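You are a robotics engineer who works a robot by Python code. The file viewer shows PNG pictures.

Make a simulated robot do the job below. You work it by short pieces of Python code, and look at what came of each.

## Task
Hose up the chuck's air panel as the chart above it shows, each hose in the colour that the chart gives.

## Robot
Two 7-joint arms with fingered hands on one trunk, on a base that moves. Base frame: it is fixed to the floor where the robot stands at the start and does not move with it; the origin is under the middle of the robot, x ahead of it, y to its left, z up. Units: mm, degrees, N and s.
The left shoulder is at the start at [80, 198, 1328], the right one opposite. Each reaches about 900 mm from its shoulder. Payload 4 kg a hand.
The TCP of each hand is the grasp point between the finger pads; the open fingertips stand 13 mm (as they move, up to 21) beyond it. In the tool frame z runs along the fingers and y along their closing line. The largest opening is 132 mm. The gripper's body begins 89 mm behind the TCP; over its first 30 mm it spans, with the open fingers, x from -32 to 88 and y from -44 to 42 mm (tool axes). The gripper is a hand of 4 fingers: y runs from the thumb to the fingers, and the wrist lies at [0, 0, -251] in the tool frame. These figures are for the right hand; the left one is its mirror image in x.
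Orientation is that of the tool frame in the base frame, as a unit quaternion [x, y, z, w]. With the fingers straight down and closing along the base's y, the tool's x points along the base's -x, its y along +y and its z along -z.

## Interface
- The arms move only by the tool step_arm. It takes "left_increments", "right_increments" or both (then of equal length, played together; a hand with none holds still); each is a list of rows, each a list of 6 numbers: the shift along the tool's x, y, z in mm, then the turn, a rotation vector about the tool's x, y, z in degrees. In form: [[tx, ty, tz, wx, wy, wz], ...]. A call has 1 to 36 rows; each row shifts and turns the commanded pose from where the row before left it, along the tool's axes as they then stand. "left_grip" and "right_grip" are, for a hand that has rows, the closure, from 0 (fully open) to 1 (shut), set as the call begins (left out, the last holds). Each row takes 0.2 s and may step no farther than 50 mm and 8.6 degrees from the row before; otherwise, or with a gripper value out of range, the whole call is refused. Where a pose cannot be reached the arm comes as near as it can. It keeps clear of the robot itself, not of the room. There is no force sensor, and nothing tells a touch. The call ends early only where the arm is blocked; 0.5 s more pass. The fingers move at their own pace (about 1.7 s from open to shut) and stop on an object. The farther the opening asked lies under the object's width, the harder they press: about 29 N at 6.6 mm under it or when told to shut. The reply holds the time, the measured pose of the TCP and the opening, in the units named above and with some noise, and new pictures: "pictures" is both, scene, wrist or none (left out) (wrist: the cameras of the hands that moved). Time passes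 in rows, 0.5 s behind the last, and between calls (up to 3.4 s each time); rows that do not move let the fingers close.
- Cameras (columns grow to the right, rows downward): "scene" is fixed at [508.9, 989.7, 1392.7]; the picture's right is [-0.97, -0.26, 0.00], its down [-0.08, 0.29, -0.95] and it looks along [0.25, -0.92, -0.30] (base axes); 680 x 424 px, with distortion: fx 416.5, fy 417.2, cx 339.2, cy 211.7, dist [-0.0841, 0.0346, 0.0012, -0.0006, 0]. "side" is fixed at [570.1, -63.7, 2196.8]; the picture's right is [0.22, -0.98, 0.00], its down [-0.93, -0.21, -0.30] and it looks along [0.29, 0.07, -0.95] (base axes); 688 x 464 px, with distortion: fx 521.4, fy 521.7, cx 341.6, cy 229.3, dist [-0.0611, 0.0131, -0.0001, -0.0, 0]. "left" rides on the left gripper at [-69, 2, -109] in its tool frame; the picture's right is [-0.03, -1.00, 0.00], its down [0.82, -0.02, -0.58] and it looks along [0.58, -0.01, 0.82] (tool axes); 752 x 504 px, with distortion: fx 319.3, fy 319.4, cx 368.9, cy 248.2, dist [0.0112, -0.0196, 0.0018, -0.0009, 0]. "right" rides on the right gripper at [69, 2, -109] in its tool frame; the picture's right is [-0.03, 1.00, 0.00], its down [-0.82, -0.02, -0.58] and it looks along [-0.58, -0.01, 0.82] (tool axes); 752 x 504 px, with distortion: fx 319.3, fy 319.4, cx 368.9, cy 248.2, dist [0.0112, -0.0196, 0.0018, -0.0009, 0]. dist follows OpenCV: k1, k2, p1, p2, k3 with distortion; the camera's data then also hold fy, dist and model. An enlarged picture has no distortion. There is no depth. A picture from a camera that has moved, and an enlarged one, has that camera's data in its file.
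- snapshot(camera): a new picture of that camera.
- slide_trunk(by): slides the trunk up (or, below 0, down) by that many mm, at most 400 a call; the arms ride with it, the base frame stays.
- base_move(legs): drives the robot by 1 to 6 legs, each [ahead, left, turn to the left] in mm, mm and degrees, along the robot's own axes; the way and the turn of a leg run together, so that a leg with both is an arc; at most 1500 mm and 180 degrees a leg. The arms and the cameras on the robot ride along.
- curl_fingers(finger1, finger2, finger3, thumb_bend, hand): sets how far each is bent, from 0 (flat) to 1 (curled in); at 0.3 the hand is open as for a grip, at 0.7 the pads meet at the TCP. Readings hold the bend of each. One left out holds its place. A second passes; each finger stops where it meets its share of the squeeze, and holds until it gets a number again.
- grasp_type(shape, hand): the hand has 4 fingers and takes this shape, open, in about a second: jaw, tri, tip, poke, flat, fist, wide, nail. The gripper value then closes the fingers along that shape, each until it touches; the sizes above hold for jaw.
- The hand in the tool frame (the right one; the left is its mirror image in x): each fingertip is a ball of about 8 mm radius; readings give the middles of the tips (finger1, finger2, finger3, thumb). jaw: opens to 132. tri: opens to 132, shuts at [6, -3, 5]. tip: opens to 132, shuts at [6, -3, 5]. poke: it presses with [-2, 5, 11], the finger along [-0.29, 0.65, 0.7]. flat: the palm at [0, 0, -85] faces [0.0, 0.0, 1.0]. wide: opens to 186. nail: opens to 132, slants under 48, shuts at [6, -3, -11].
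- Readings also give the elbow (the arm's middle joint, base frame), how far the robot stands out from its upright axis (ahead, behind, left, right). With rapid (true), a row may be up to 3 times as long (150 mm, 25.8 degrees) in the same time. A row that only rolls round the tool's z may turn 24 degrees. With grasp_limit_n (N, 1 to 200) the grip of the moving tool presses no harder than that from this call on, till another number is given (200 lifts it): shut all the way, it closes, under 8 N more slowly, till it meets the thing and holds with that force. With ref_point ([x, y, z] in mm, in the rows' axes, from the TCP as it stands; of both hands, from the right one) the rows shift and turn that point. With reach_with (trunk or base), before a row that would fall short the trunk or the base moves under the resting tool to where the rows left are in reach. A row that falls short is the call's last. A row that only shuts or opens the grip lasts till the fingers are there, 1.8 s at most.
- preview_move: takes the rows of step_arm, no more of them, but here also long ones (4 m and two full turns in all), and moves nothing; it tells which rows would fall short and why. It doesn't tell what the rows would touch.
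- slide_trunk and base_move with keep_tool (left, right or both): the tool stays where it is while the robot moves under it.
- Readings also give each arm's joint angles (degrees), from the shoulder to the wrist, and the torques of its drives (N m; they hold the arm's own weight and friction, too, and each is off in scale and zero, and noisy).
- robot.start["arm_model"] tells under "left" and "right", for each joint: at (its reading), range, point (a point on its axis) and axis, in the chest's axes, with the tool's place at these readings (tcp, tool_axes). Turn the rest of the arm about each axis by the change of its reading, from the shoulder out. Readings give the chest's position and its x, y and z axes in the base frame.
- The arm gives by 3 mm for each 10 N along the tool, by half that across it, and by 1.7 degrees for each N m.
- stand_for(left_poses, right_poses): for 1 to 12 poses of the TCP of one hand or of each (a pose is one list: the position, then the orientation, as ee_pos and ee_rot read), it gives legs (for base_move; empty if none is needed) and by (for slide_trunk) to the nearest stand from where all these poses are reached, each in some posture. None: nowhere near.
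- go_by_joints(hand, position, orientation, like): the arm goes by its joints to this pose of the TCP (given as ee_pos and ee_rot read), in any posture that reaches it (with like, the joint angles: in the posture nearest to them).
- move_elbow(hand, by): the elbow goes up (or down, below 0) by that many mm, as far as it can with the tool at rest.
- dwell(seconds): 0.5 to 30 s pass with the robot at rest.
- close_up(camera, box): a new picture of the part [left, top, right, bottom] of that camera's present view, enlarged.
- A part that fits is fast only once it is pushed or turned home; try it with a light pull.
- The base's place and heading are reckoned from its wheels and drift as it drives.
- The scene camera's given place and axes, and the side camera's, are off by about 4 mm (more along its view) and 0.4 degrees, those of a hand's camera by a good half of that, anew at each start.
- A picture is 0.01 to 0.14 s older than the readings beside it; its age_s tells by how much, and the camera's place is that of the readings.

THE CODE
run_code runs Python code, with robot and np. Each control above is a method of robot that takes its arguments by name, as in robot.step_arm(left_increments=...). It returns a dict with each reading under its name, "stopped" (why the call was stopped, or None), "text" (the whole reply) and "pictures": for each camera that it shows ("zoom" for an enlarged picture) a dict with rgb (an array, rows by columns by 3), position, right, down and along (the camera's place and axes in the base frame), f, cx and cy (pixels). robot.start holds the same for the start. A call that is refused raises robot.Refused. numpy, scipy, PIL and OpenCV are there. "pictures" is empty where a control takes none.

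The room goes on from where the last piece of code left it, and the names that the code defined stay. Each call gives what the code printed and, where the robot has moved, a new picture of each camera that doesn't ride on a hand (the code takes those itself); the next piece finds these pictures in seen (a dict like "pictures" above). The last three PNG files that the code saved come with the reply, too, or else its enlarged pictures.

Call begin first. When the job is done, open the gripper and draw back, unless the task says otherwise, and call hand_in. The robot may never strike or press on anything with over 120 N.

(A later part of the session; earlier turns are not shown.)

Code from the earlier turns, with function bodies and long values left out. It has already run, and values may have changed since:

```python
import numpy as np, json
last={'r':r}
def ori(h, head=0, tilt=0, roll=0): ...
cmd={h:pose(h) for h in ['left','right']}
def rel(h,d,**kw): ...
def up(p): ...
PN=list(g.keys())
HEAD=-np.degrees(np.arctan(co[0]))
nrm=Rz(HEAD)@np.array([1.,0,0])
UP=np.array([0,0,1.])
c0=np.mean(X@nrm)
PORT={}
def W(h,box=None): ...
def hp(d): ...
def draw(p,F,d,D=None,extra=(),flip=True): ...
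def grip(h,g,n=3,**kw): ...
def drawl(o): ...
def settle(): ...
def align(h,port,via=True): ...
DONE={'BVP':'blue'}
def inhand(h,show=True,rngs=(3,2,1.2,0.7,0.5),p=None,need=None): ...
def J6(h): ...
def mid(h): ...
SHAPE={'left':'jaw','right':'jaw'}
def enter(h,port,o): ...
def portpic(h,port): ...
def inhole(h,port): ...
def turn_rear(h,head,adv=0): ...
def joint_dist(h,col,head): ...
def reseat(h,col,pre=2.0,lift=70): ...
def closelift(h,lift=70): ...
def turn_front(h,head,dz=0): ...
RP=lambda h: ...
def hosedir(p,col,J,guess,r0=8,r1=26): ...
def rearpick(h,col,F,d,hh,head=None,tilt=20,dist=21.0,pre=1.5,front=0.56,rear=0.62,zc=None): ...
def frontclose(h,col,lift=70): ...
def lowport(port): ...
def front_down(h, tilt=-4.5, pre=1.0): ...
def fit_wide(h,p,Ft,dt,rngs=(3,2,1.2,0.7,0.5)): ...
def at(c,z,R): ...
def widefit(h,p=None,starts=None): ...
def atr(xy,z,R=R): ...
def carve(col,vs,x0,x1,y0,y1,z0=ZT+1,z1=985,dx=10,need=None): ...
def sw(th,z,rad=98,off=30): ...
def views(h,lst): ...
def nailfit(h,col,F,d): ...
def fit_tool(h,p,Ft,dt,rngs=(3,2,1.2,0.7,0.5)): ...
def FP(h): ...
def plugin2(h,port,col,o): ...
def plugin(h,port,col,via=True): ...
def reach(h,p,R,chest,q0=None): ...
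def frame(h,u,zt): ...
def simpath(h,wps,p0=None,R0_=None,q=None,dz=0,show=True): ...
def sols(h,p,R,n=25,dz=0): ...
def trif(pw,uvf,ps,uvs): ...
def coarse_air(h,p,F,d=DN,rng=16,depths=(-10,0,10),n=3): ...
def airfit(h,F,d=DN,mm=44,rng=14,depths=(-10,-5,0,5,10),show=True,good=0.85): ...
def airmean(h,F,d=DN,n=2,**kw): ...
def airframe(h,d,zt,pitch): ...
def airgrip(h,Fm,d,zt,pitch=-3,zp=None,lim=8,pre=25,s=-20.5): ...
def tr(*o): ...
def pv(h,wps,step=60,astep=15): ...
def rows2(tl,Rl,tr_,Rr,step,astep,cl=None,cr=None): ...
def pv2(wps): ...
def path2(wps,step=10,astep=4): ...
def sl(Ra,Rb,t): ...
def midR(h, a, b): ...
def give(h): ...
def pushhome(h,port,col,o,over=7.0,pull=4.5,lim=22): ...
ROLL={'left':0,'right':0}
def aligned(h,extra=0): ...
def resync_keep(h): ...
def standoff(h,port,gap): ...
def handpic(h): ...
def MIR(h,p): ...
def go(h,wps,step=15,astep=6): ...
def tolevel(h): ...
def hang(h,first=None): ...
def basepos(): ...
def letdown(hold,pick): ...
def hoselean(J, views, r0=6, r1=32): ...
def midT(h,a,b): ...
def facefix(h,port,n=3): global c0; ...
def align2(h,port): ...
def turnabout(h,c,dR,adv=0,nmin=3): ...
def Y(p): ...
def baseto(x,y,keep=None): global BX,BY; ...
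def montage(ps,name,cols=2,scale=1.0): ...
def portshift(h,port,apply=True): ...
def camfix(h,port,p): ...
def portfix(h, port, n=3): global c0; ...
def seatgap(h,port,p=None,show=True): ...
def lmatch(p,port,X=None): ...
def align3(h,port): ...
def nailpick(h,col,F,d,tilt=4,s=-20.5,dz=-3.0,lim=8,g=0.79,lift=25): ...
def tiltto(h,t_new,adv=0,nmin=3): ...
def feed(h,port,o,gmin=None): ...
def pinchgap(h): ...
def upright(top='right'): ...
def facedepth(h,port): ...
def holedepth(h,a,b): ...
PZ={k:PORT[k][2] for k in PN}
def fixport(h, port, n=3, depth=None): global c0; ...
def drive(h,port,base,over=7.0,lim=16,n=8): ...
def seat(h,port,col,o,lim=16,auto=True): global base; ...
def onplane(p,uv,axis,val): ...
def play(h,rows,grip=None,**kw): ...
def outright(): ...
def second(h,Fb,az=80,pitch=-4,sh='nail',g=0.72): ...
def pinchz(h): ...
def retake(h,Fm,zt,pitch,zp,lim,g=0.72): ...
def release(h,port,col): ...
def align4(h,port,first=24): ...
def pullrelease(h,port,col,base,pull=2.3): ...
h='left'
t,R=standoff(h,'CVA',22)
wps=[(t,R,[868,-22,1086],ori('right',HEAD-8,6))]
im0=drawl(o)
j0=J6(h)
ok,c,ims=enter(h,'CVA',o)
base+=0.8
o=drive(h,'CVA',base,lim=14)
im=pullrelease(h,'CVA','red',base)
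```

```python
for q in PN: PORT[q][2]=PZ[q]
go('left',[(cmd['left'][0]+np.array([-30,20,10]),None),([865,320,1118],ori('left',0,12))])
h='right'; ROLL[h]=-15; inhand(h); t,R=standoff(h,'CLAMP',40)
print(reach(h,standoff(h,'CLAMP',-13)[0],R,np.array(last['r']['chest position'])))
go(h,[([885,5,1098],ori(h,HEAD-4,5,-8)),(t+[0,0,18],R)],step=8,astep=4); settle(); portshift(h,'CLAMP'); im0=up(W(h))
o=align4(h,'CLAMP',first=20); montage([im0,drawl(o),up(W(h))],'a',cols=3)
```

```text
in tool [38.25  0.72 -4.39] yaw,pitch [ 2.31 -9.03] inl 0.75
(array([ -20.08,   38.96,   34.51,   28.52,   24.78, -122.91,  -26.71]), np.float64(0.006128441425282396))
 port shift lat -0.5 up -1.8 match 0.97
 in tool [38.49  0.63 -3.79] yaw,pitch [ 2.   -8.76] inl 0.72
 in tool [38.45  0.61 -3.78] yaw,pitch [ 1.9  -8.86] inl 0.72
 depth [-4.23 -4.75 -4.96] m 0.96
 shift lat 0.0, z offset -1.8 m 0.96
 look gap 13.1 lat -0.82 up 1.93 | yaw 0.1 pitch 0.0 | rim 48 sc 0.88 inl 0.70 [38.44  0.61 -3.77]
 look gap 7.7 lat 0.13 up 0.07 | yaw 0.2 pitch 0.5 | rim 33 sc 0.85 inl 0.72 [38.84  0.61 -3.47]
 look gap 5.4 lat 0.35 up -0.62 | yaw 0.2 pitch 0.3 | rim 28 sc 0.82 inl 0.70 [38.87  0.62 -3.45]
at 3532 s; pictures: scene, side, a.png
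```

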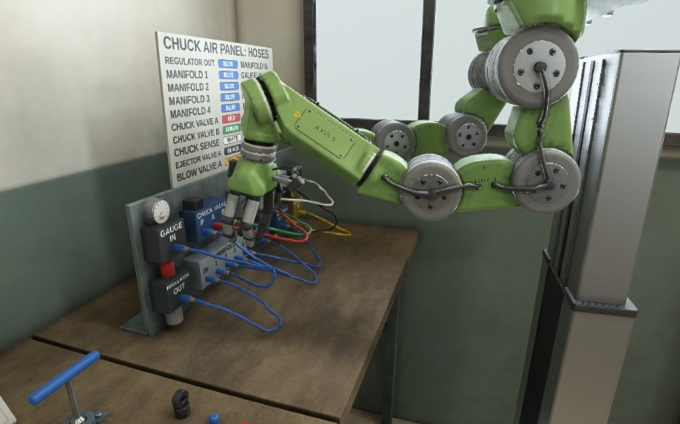

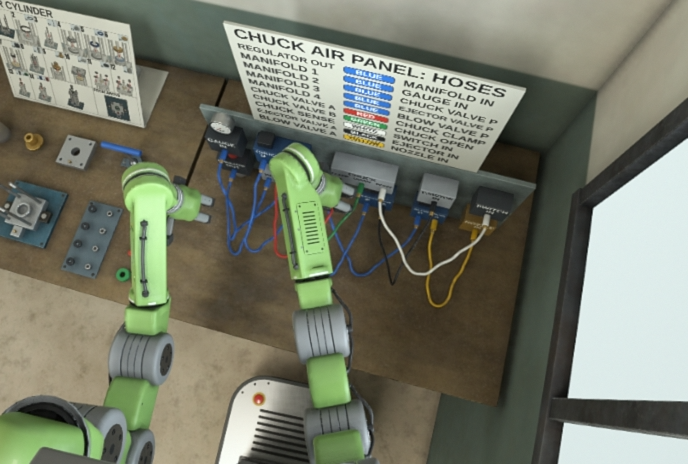

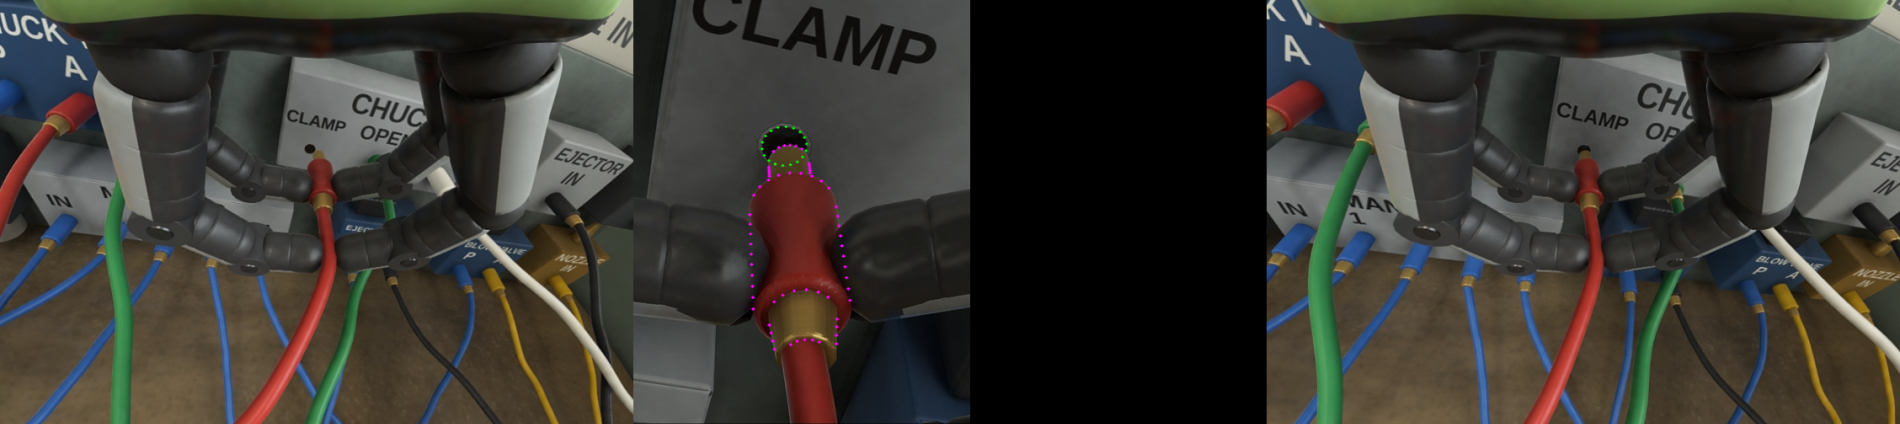

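```python
import inspect
print(o)
print(DONE)
r=robot.snapshot(camera='right')
from PIL import Image
Image.fromarray(r['pictures']['right']['rgb']).save('a.png')
```

```text
{'p': {'position': array([ 877.98,   58.93, 1155.05]), 'right': array([ 0.11,  0.96, -0.25]), 'down': array([0.72, 0.1 , 0.69]), 'along': array([ 0.69, -0.26, -0.68]), 'f': 1092.4, 'cx': 375.1, 'cy': 66.8, 'age_s': 0.047, 'rgb': array([[[ 27,  27,  24],
        [ 27,  26,  24],
        [ 27,  27,  24],
        ...,
        [ 78,  82,  83],
        [ 82,  86,  86],
        [ 86,  89,  89]],

       [[ 27,  27,  24],
        [ 29,  28,  26],
        [ 26,  26,  23],
        ...,
        [ 77,  80,  82],
        [ 78,  81,  83],
        [ 81,  84,  85]],

       [[ 26,  25,  23],
        [ 26,  26,  23],
        [ 26,  26,  22],
        ...,
        [ 80,  82,  84],
        [ 79,  81,  83],
        [ 79,  81,  84]],

       ...,

       [[106, 109, 106],
        [105, 108, 106],
        [105, 109, 107],
        ...,
        [ 59,  65,  60],
        [ 58,  64,  59],
        [ 58,  65,  59]],

       [[105, 109, 106],
        [104, 108, 106],
        [105, 108, 107],
        ...,
        [ 60,  66,  62],
        [ 59,  65,  60],
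        [ 59,  65,  61]],

       [[104, 107, 105],
        [104, 107, 105],
        [103, 106, 103],
        ...,
        [ 60,  65,  60],
        [ 59,  65,  61],
        [ 60,  67,  63]]], shape=(503, 752, 3), dtype=uint8), 'hand': 'right', 'lab': array([[[10.14, -0.75,  2.3 ],
        [ 9.93, -0.08,  1.81],
        [10.14, -0.75,  2.3 ],
        ...,
        [25.88, -1.31, -1.08],
        [26.84, -1.5 , -0.53],
        [27.61, -1.11, -0.39]],

       [[10.14, -0.75,  2.3 ],
        [10.64, -0.06,  1.81],
        [ 9.84, -0.86,  2.62],
        ...,
        [25.46, -0.7 , -1.52],
        [25.7 , -0.7 , -1.52],
        [26.42, -0.92, -0.95]],

       [[ 9.53,  0.16,  1.91],
        [ 9.84, -0.86,  2.62],
        [ 9.82, -1.08,  3.28],
        ...,
        [26.  , -0.33, -1.38],
        [25.76, -0.33, -1.38],
        [25.78, -0.11, -1.94]],

       ...,

       [[32.19, -1.69,  1.23],
        [31.97, -1.5 ,  0.7 ],
        [32.16, -1.86,  0.56],
        ...,
        [21.3 , -3.75,  2.31],
        [21.05, -3.73,  2.33],
        [21.24, -4.34,  2.77]],

       [[32.14, -2.06,  1.11],
        [31.93, -1.88,  0.58],
        [31.99, -1.3 ,  0.16],
        ...,
        [21.58, -3.42,  1.44],
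        [21.3 , -3.75,  2.31],
        [21.33, -3.41,  1.44]],

       [[31.74, -1.5 ,  0.7 ],
        [31.74, -1.5 ,  0.7 ],
        [31.49, -1.69,  1.25],
        ...,
        [21.35, -3.34,  2.44],
        [21.33, -3.41,  1.44],
        [21.78, -3.81,  1.3 ]]], shape=(503, 752, 3), dtype=float32)}, 'F': array([ 999.35,   24.79, 1070.67]), 'd': array([ 1.  , -0.05,  0.  ]), 'X': array([1017.98,   24.28, 1070.11]), 'gap': np.float64(5.434791022932231), 'el': np.float64(0.35387134504659384), 'ez': np.float64(-0.624958581354349), 'n': 28, 'sc': 0.82, 'inl': 0.7}
{'BVP': 'blue', 'M4': 'blue', 'EVP': 'blue', 'M3': ('blue', 0.37), 'BVA': ('yellow', -0.49), 'NOZ': ('yellow', -0.68), 'EJ': ('black', 0.08), 'EVA': ('black', 0.28), 'SW': ('white', -0.11), 'SENSE': ('white', -0.5), 'MIN': ('blue', -0.44), 'REG': ('blue', -0.42), 'M1': ('blue', -0.17), 'GAUGE': ('blue', 0.03), 'M2': ('blue', -0.27), 'CVP': ('blue', 0.32), 'CVB': ('green', -0.05), 'OPEN': ('green', -0.26), 'CVA': ('red', 0.0)}
at 3532 s; pictures: a.png
```

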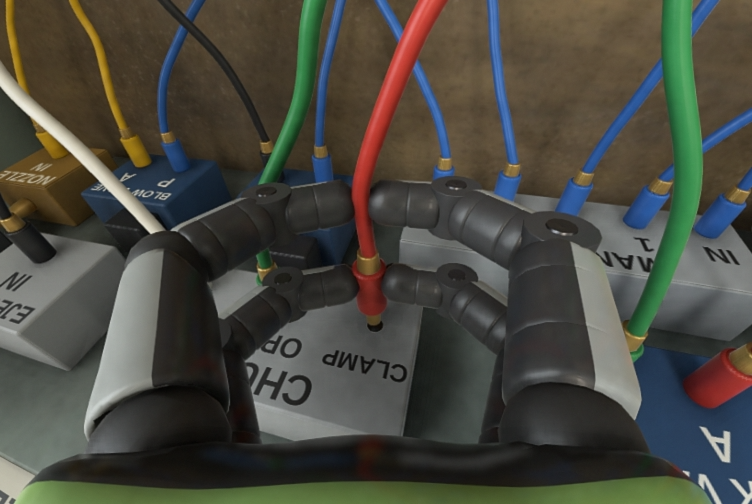

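```python
im=seat(h,'CLAMP','red',o)
```

```text
chk gap 8.8 (6.1) lat 0.4 up -1.8 | pitch -1.7 give 0.9 J6 0.17 inl 0.42
 entered? True give 1.4 dJ6 0.46 gap 8.9
Traceback (most recent call last):
  File "code324", line 1, in <module>
    im=seat(h,'CLAMP','red',o)
  File "code261", line 7, in seat
    montage([draw(o['p'],o['F'],o['d'])],'a',cols=1); raise RuntimeError('check the entry')
                                                      ^^^^^^^^^^^^^^^^^^^^^^^^^^^^^^^^^^^^^
RuntimeError: check the entry
at 3535 s; pictures: scene, side, a.png
```

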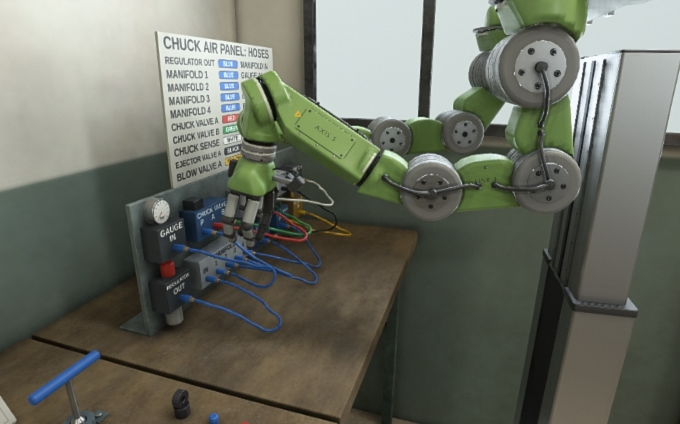

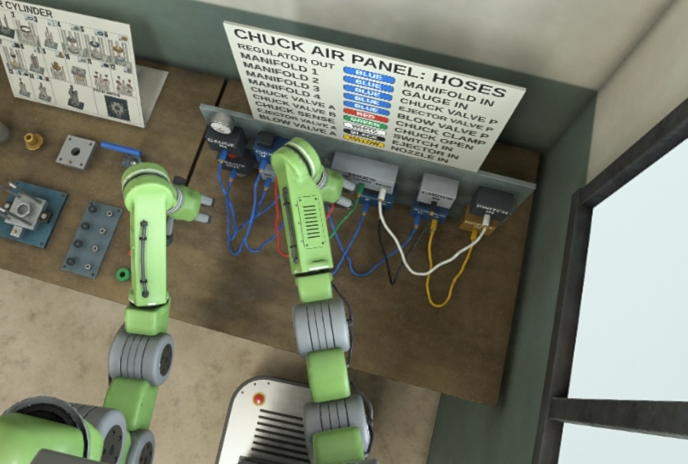

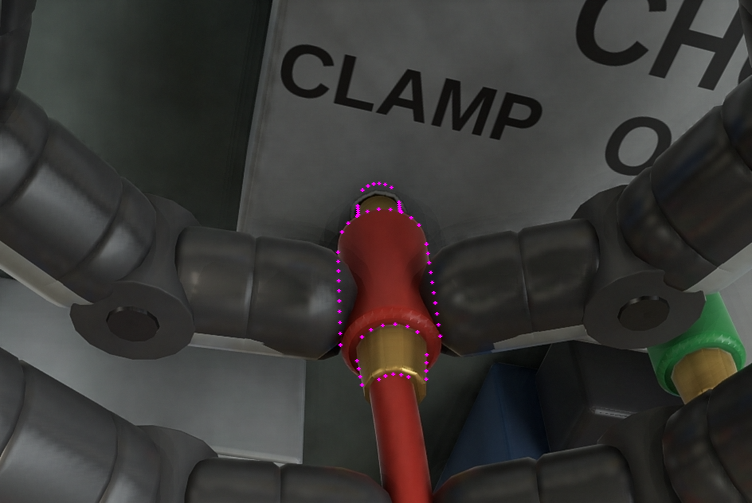

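```python
r=robot.close_up(camera='right',box=[310,240,440,350])
Image.fromarray(r['pictures']['zoom']['rgb'][::-1,::-1]).save('a.png')
print(give(h)-base,J6(h))
```

```text
1.352167924729148 0.17
at 3535 s; pictures: a.png
```

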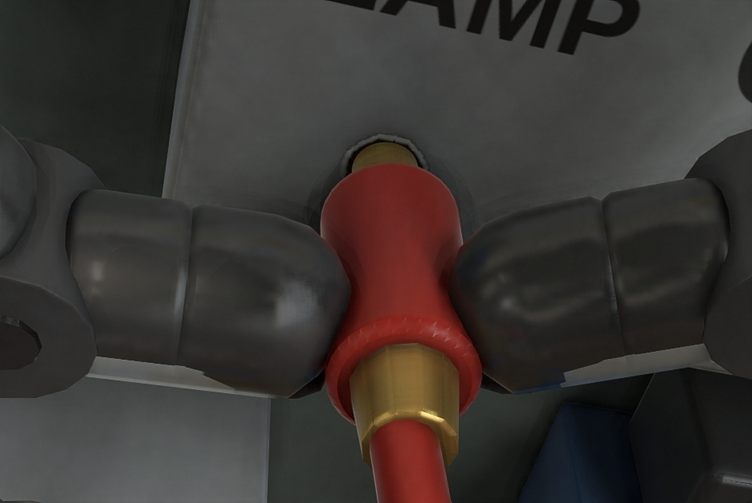

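```python
o=drive(h,'CLAMP',base,lim=16)
montage([draw(o['p'],o['F'],o['d'])],'a',cols=1)
```

```text
gaps [ 8.75  5.62  4.66  3.38 -0.68 -0.7  -0.67] give [1.25 0.69 2.95 2.87 1.86 4.65 7.71] J6 [0.17, 0.3, 0.49, 0.98, 1.13, 1.52, 1.83] pitch [-1.58 -1.22 -1.78 -1.1  -1.06 -0.58 -0.49]
 now gap -0.7 [-4.17 -0.68] 0.44
at 3541 s; pictures: scene, side, a.png
```

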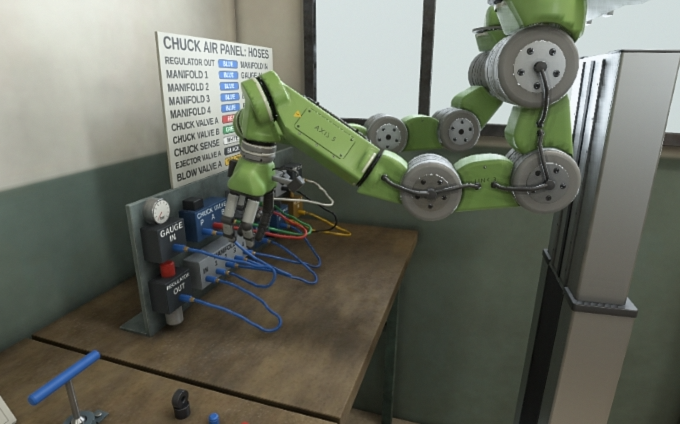

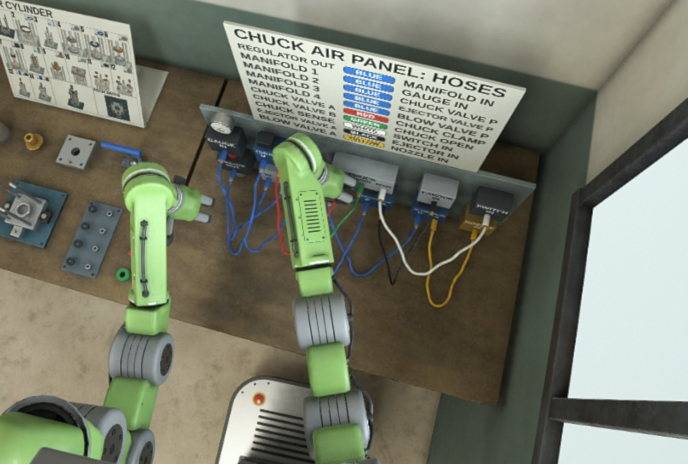

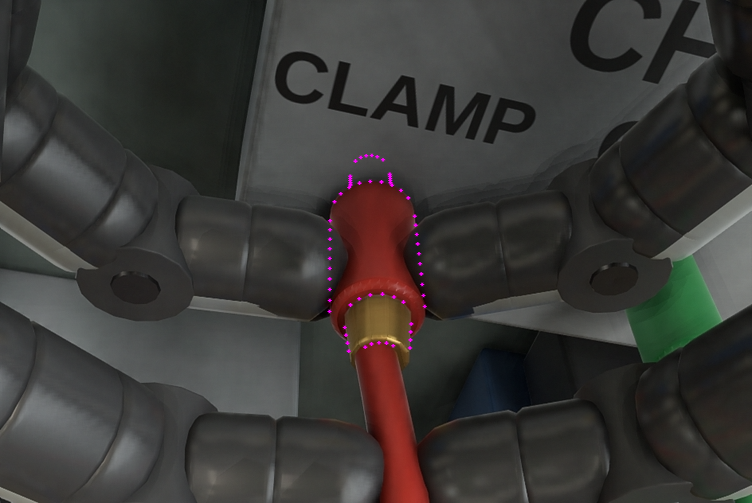

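```python
im=pullrelease(h,'CLAMP','red',base)
print(cmd[h][0]); print(len(DONE))
montage([im] if not isinstance(im,list) else im,'a',cols=1)
```

```text
pull: gap -0.65 give -1.9 J6 -0.81
 CLAMP seat gap -0.45 lat 0.31 | match 0.92 inl 0.75
[ 966.64   34.87 1099.96]
20
at 3548 s; pictures: scene, side, a.png
```

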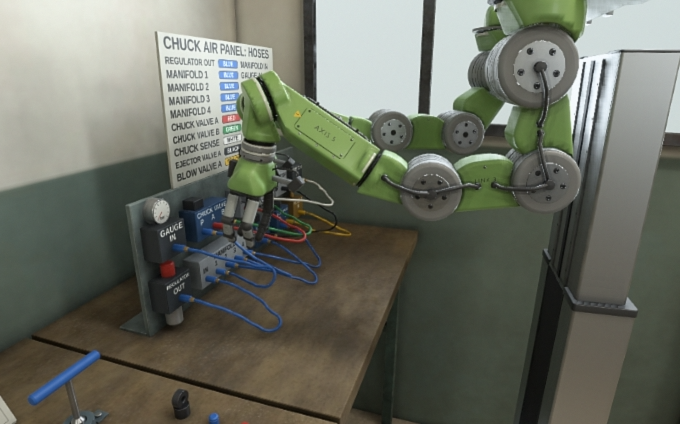

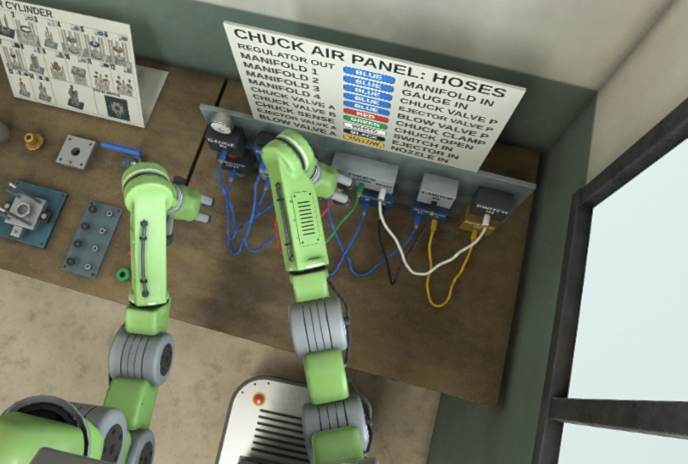

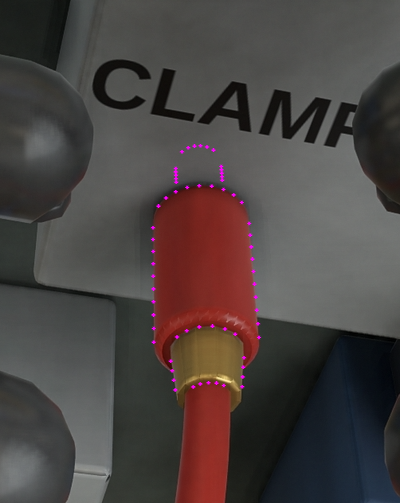

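```python
for q in PN: print(q,PORT[q],PZ[q])
rel(h,np.array([-35,-5,14.]))
print(cmd[h][0])
r=robot.snapshot(camera='right'); Image.fromarray(r['pictures']['right']['rgb'][::-1,::-1]).save('a.png')
```

```text
GAUGE [1031.83  308.99 1069.15] 1070.9
REG [1031.83  308.97  954.1 ] 955.85
MIN [1027.21  213.99  954.1 ] 955.85
M1 [1025.17  172.06  954.1 ] 955.85
M2 [1023.13  130.03  954.1 ] 955.85
M3 [1021.09   88.06  954.1 ] 955.85
M4 [1019.05   46.15  954.1 ] 955.85
CVP [1026.97  209.08 1069.15] 1070.9
CVA [1024.93  167.09 1069.15] 1070.9
CVB [1022.89  125.07 1069.15] 1070.9
CLAMP [1017.98   24.27 1069.15] 1070.9
OPEN [1015.46  -27.65 1069.15] 1070.9
SENSE [1012.93  -79.54 1069.15] 1070.9
EVP [1014.58  -45.76  954.1 ] 955.85
EVA [1012.54  -87.71  954.1 ] 955.85
BVP [1008.02 -180.46  954.1 ] 955.85
BVA [1005.99 -222.37  954.1 ] 955.85
NOZ [1000.98 -325.23  954.1 ] 955.85
EJ [1007.06 -200.36 1069.15] 1070.9
SW [1000.98 -325.23 1069.15] 1070.9
[ 931.64   29.87 1113.96]
at 3549 s; pictures: scene, side, a.png
```

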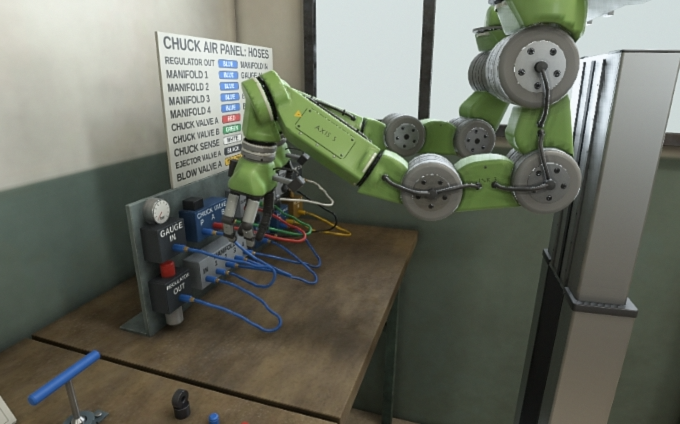

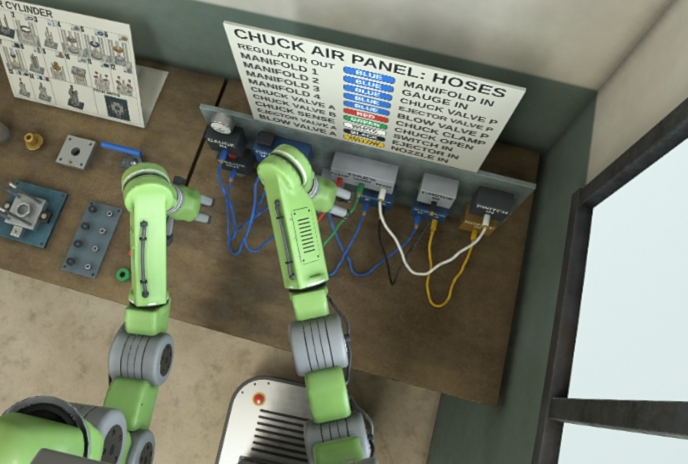

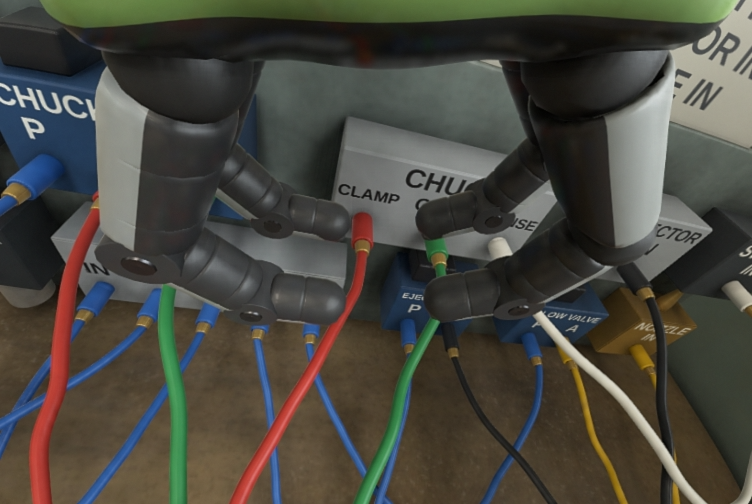

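```python
for q in PN: PORT[q][2]=PZ[q]
ROLL['right']=0
print(SHAPE, np.round(cmd[h][1],2))
go(h,[(np.array([925,30,1122.]),None),(np.array([925,30,1122.]),ori('right',-2.8,10))])
settle()
grip(h,0.3,4)
r=robot.snapshot(camera='right'); Image.fromarray(r['pictures']['right']['rgb'][::-1,::-1]).save('a.png')
```

```text
{'left': 'jaw', 'right': 'nail'} [[-0.99  0.08  0.14]
 [ 0.04  0.96 -0.27]
 [-0.16 -0.26 -0.95]]
at 3552 s; pictures: scene, side, a.png
```

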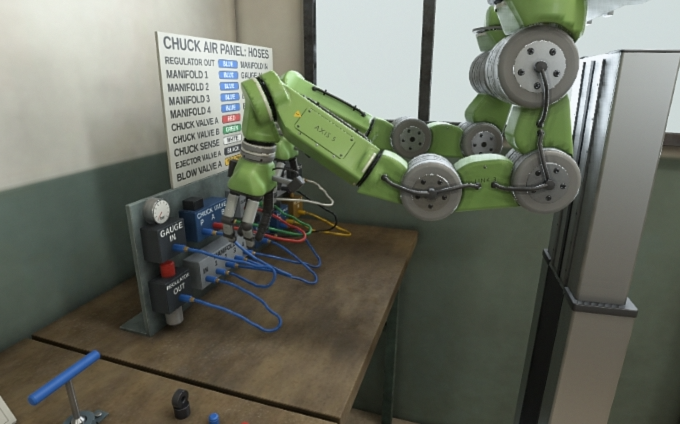

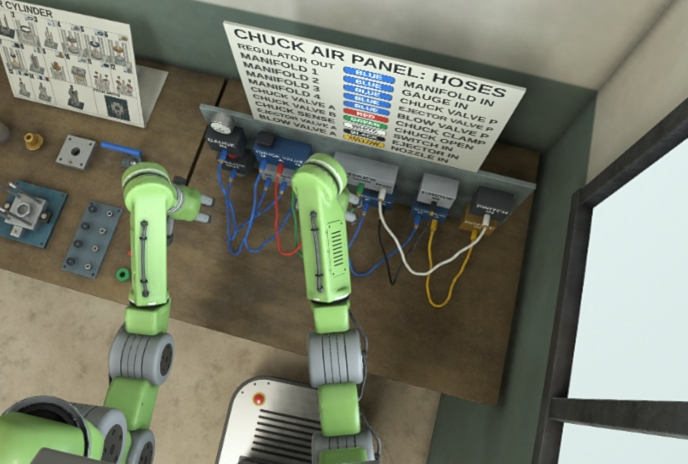

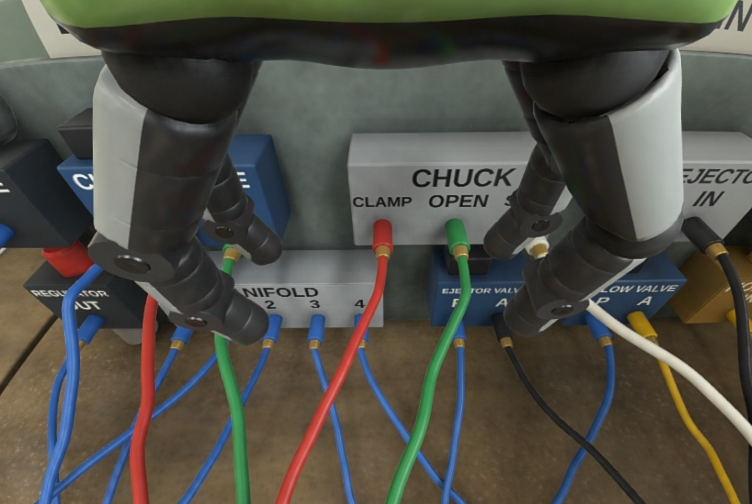

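```python
CHK={}
def vcheck(h,ports,cols=None):
    ims=[]
    for q in ports:
        try:
            g,im=seatgap(h,q); CHK[q]=round(float(g),2); ims.append(im)
        except Exception as e: print(q,'fail',repr(e))
    montage(ims,'a',cols=cols or min(len(ims),3))
vcheck('right',['CLAMP','OPEN','M3','M4','EVP','EVA'])
```

```text
CLAMP seat gap -0.25 lat 0.12 | match 0.97 inl 0.75
 OPEN seat gap -0.21 lat 0.06 | match 0.98 inl 0.75
 M3 seat gap 0.45 lat -0.18 | match 0.99 inl 0.72
 M4 seat gap 0.51 lat 0.12 | match 0.87 inl 0.45
 EVP seat gap 1.24 lat -0.34 | match 0.67 inl 0.48
 EVA seat gap 0.89 lat 0.11 | match 0.93 inl 0.61
at 3552 s; pictures: a.png
```

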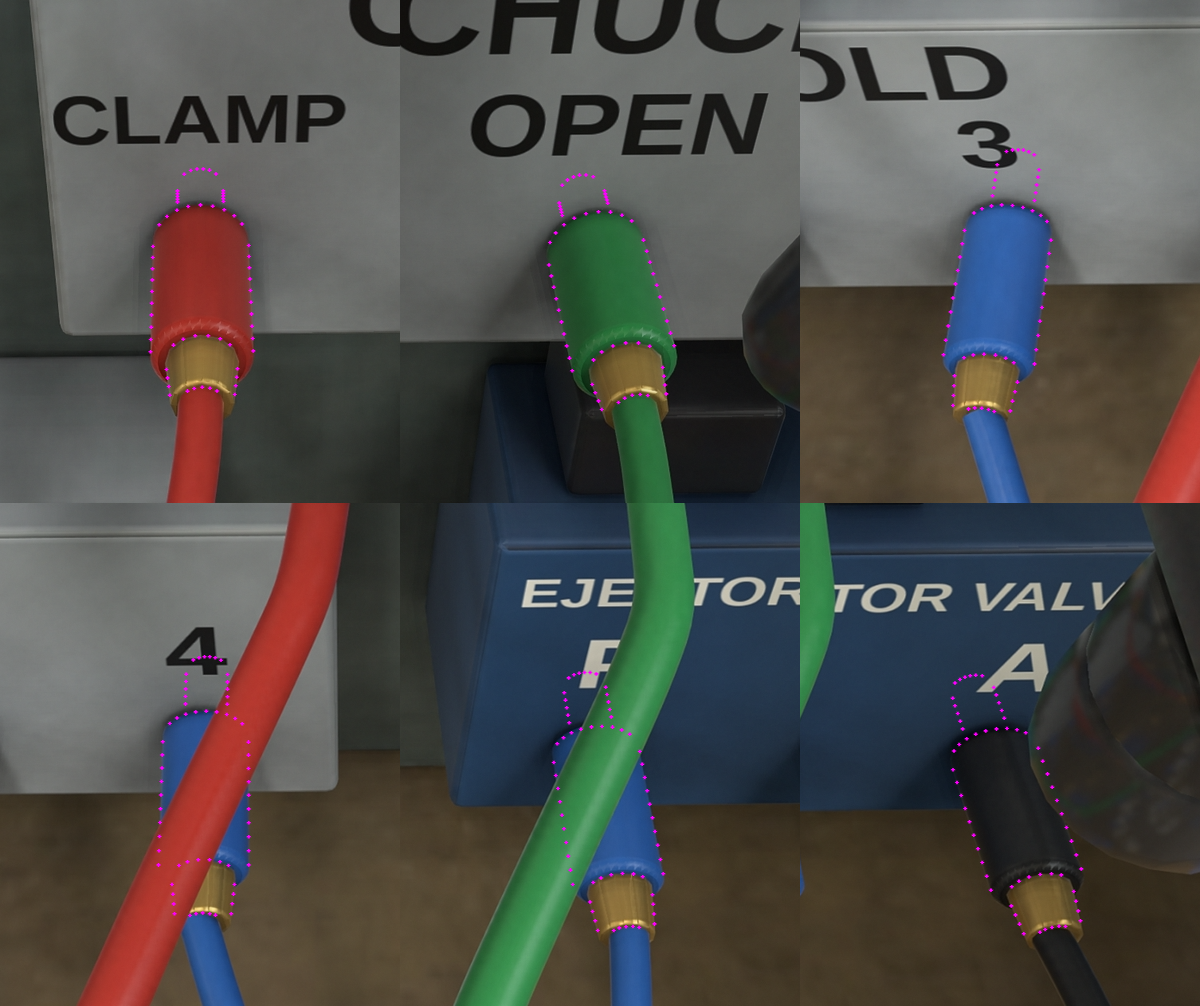

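```python
go(h,[(np.array([928,-75,1120.]),None)]); settle()
vcheck('right',['SENSE','EVP','EVA','OPEN'],cols=4)
r=robot.snapshot(camera='right'); Image.fromarray(r['pictures']['right']['rgb'][::-1,::-1]).save('b.png')
```

```text
SENSE seat gap -0.14 lat 0.10 | match 0.97 inl 0.72
 EVP seat gap 0.59 lat -0.19 | match 0.98 inl 0.73
 EVA seat gap 0.19 lat 0.06 | match 0.36 inl 0.14
 OPEN seat gap -0.08 lat 0.11 | match 0.97 inl 0.75
at 3555 s; pictures: scene, side, a.png, b.png
```

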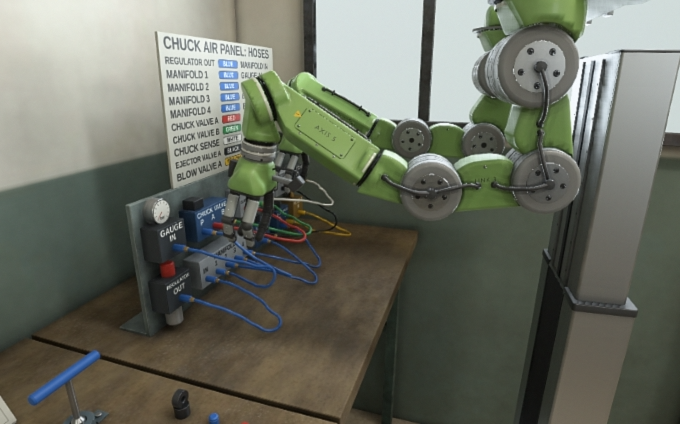

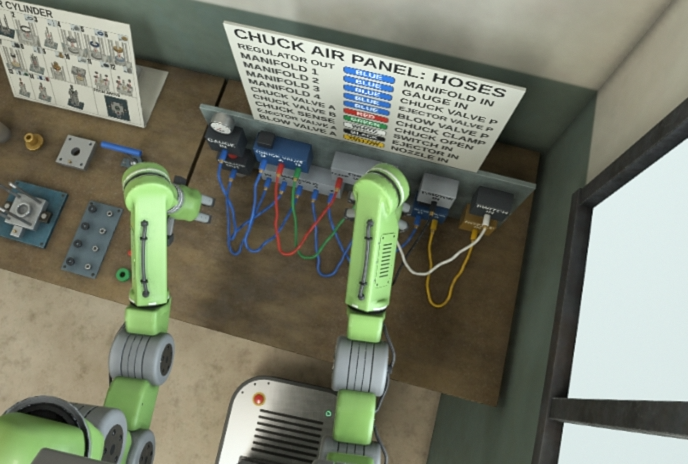

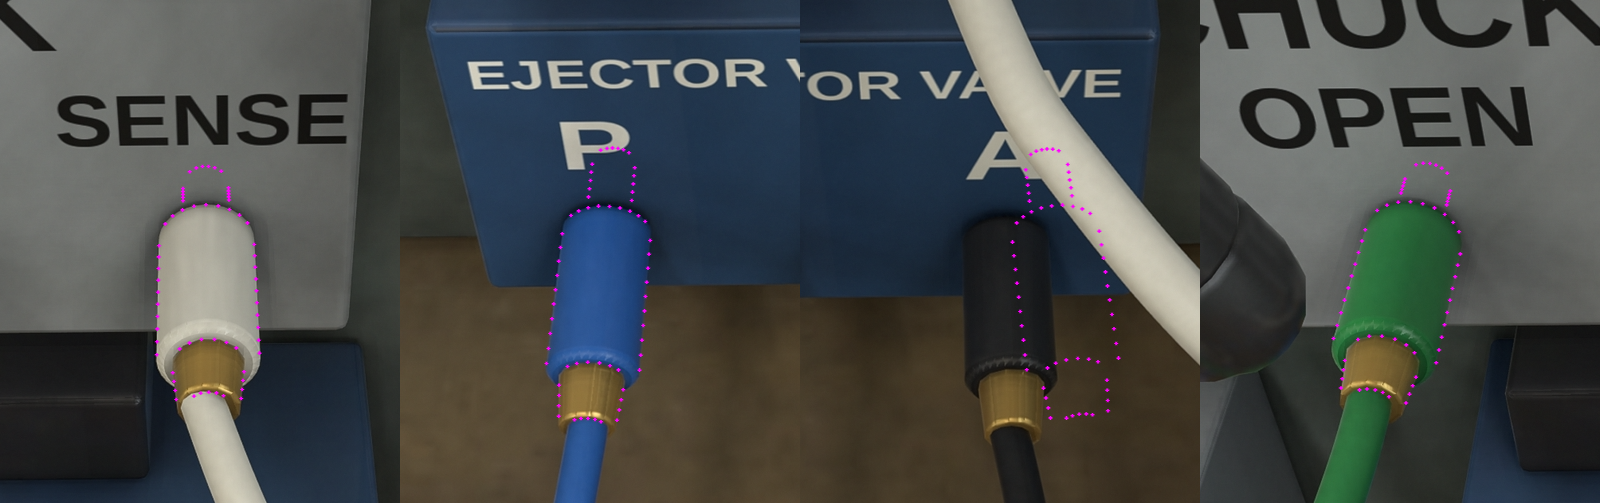

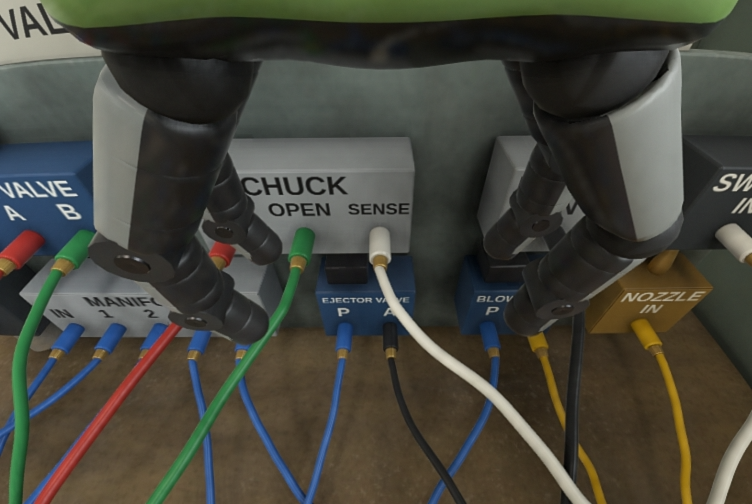

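```python
go(h,[(np.array([925,-180,1120.]),None)]); settle()
vcheck('right',['EJ','BVP','BVA'],cols=3)
print(outright())
A1=Image.open('a.png').copy()
go(h,[(np.array([920,-295,1120.]),None)]); settle()
print(outright())
vcheck('right',['SW','NOZ','BVA'],cols=3)
A1.save('b.png')
```

```text
EJ seat gap 0.85 lat -0.46 | match 0.93 inl 0.66
 BVP seat gap 1.12 lat -0.16 | match 0.96 inl 0.55
 BVA seat gap 1.97 lat -0.15 | match 0.96 inl 0.48
-252.4
-369.4
 SW seat gap 1.87 lat -0.45 | match 0.95 inl 0.47
 NOZ seat gap 1.41 lat 0.06 | match 0.51 inl 0.47
 BVA seat gap 1.76 lat 0.31 | match 0.97 inl 0.61
at 3561 s; pictures: scene, side, a.png, b.png
```

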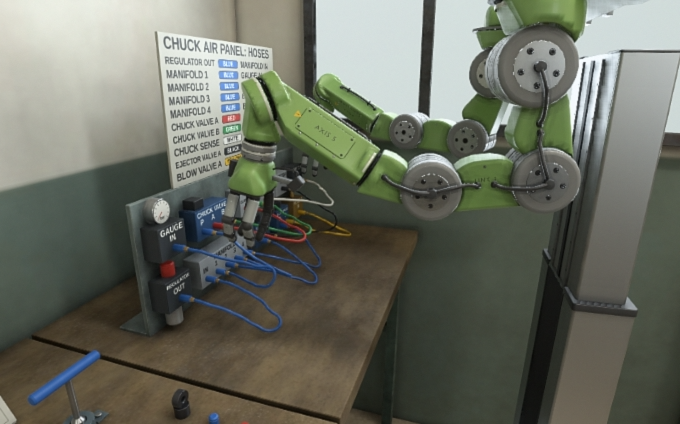

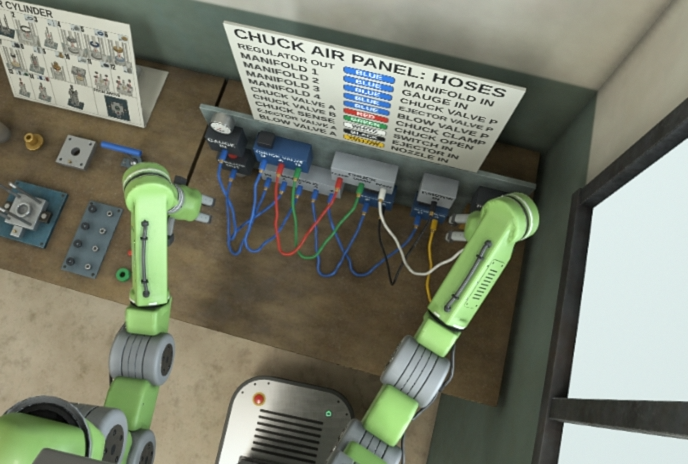

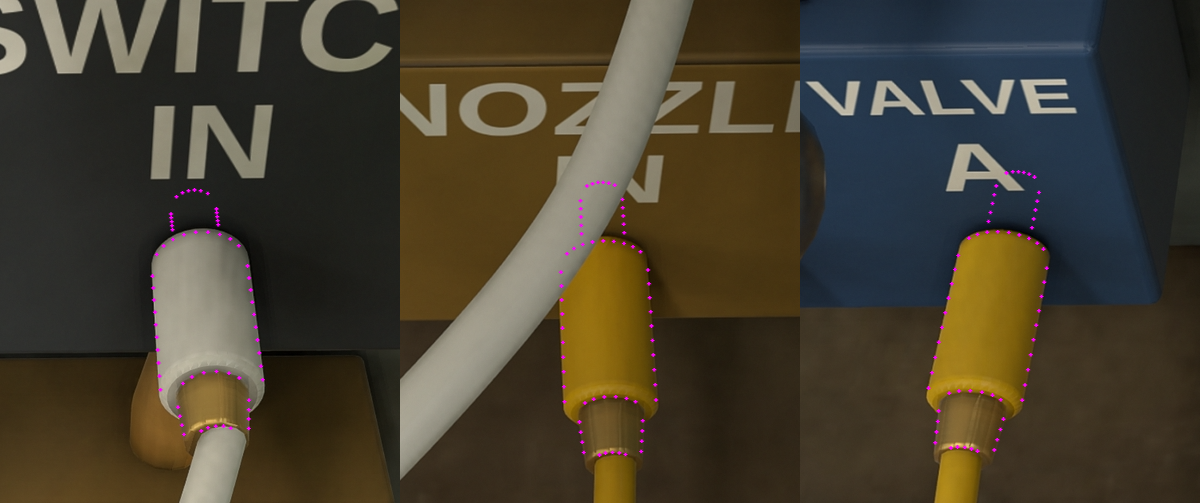

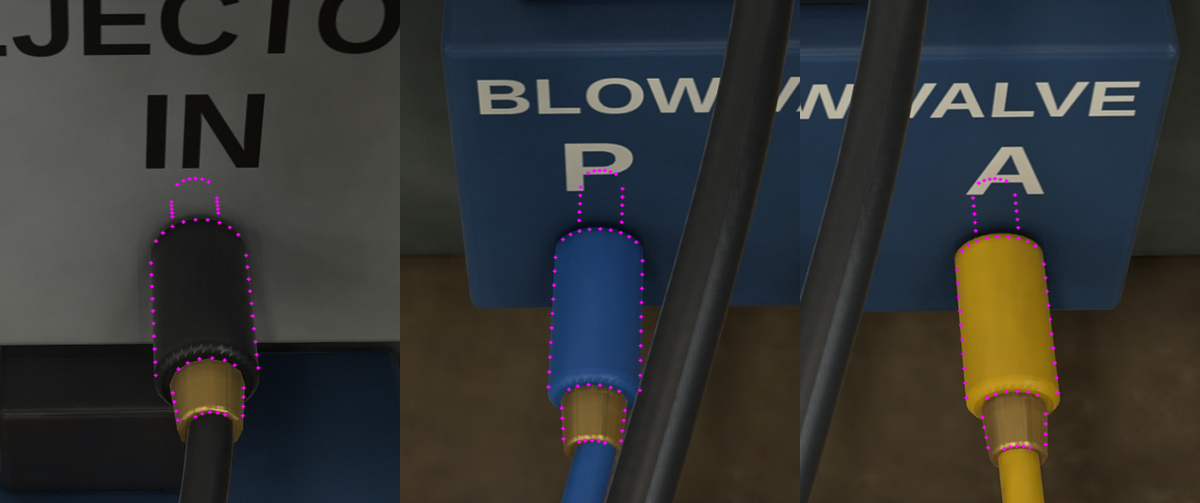

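```python
for q in ('SW','BVA'):
    print(q,[facedepth(h,q) for i in range(2)])
print(basepos(), nrm, c0)
```

```text
SW [(np.float64(-6.664816810609333), np.float32(0.99204695)), (np.float64(-6.666769744703057), np.float32(0.99203014))]
BVA [(np.float64(-3.7155510331470953), np.float32(0.9830446)), (np.float64(-3.70974940433948), np.float32(0.9830963))]
[321.1  89.6  -0.3] [ 1.   -0.05  0.  ] 1015.6010889305314
at 3561 s; pictures: 4330_zoom.png, 4332_zoom.png, 4334_zoom.png
```

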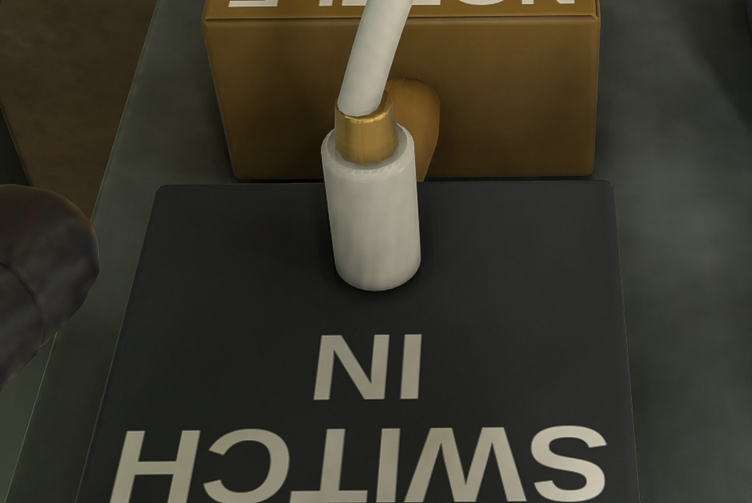

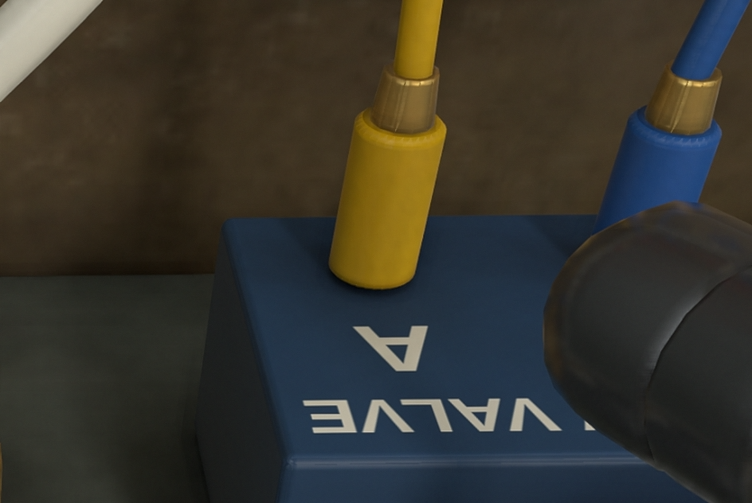

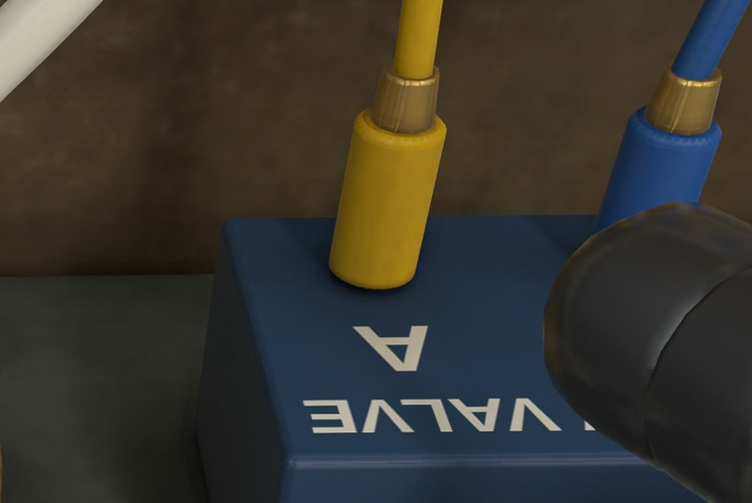

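```python
def vcheck2(h,ports,cols=None,name='a'):
    global c0
    ims=[]
    for q in ports:
        X0=PORT[q].copy(); c00=c0
        try:
            tot=0
            for it in range(2):
                k,m=facedepth(h,q)
                if m>0.85:
                    k=float(np.clip(k,-8,8)); tot+=k
                    X=PORT[q]; p0=portpic(h,q); p,mm=camfix(h,q,p0); v=X+22*UP-p['position']; v=v/(v@nrm)
                    PORT[q]=X+(p0['position']-p['position'])+k*v; c0=c0+k
            print(q,'depth %.1f'%tot,'shift',np.round(PORT[q]-X0,1),end=' ')
            g,im=seatgap(h,q); CHK[q]=round(float(g),2); ims.append(im)
        except Exception as e: print(q,'fail',repr(e))
        PORT[q]=X0; c0=c00
    montage(ims,name,cols=cols or min(len(ims),3))
vcheck2('right',['SW','BVA'])
import cv2
def diffim(cam):
    a=robot.start['pictures'][cam]['rgb']; b=robot.snapshot(camera=cam)['pictures'][cam]['rgb']
    return np.dstack([cv2.cvtColor(a,cv2.COLOR_RGB2GRAY),cv2.cvtColor(b,cv2.COLOR_RGB2GRAY),cv2.cvtColor(b,cv2.COLOR_RGB2GRAY)])
print(robot.start['pictures'].keys())
Image.fromarray(cv2.resize(diffim('side'),None,fx=2,fy=2,interpolation=cv2.INTER_CUBIC)).save('b.png')
Image.fromarray(cv2.resize(diffim('scene'),None,fx=2,fy=2,interpolation=cv2.INTER_CUBIC)).save('c.png')
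```

```text
SW depth -6.8 shift [-6.8  0.4  0.5]  SW seat gap 0.12 lat -0.07 | match 0.99 inl 0.69
BVA depth -3.8 shift [-3.8  0.1 -0.8]  BVA seat gap 0.88 lat 0.07 | match 0.98 inl 0.73
dict_keys(['scene', 'right', 'left', 'side'])
at 3561 s; pictures: a.png, b.png, c.png
```

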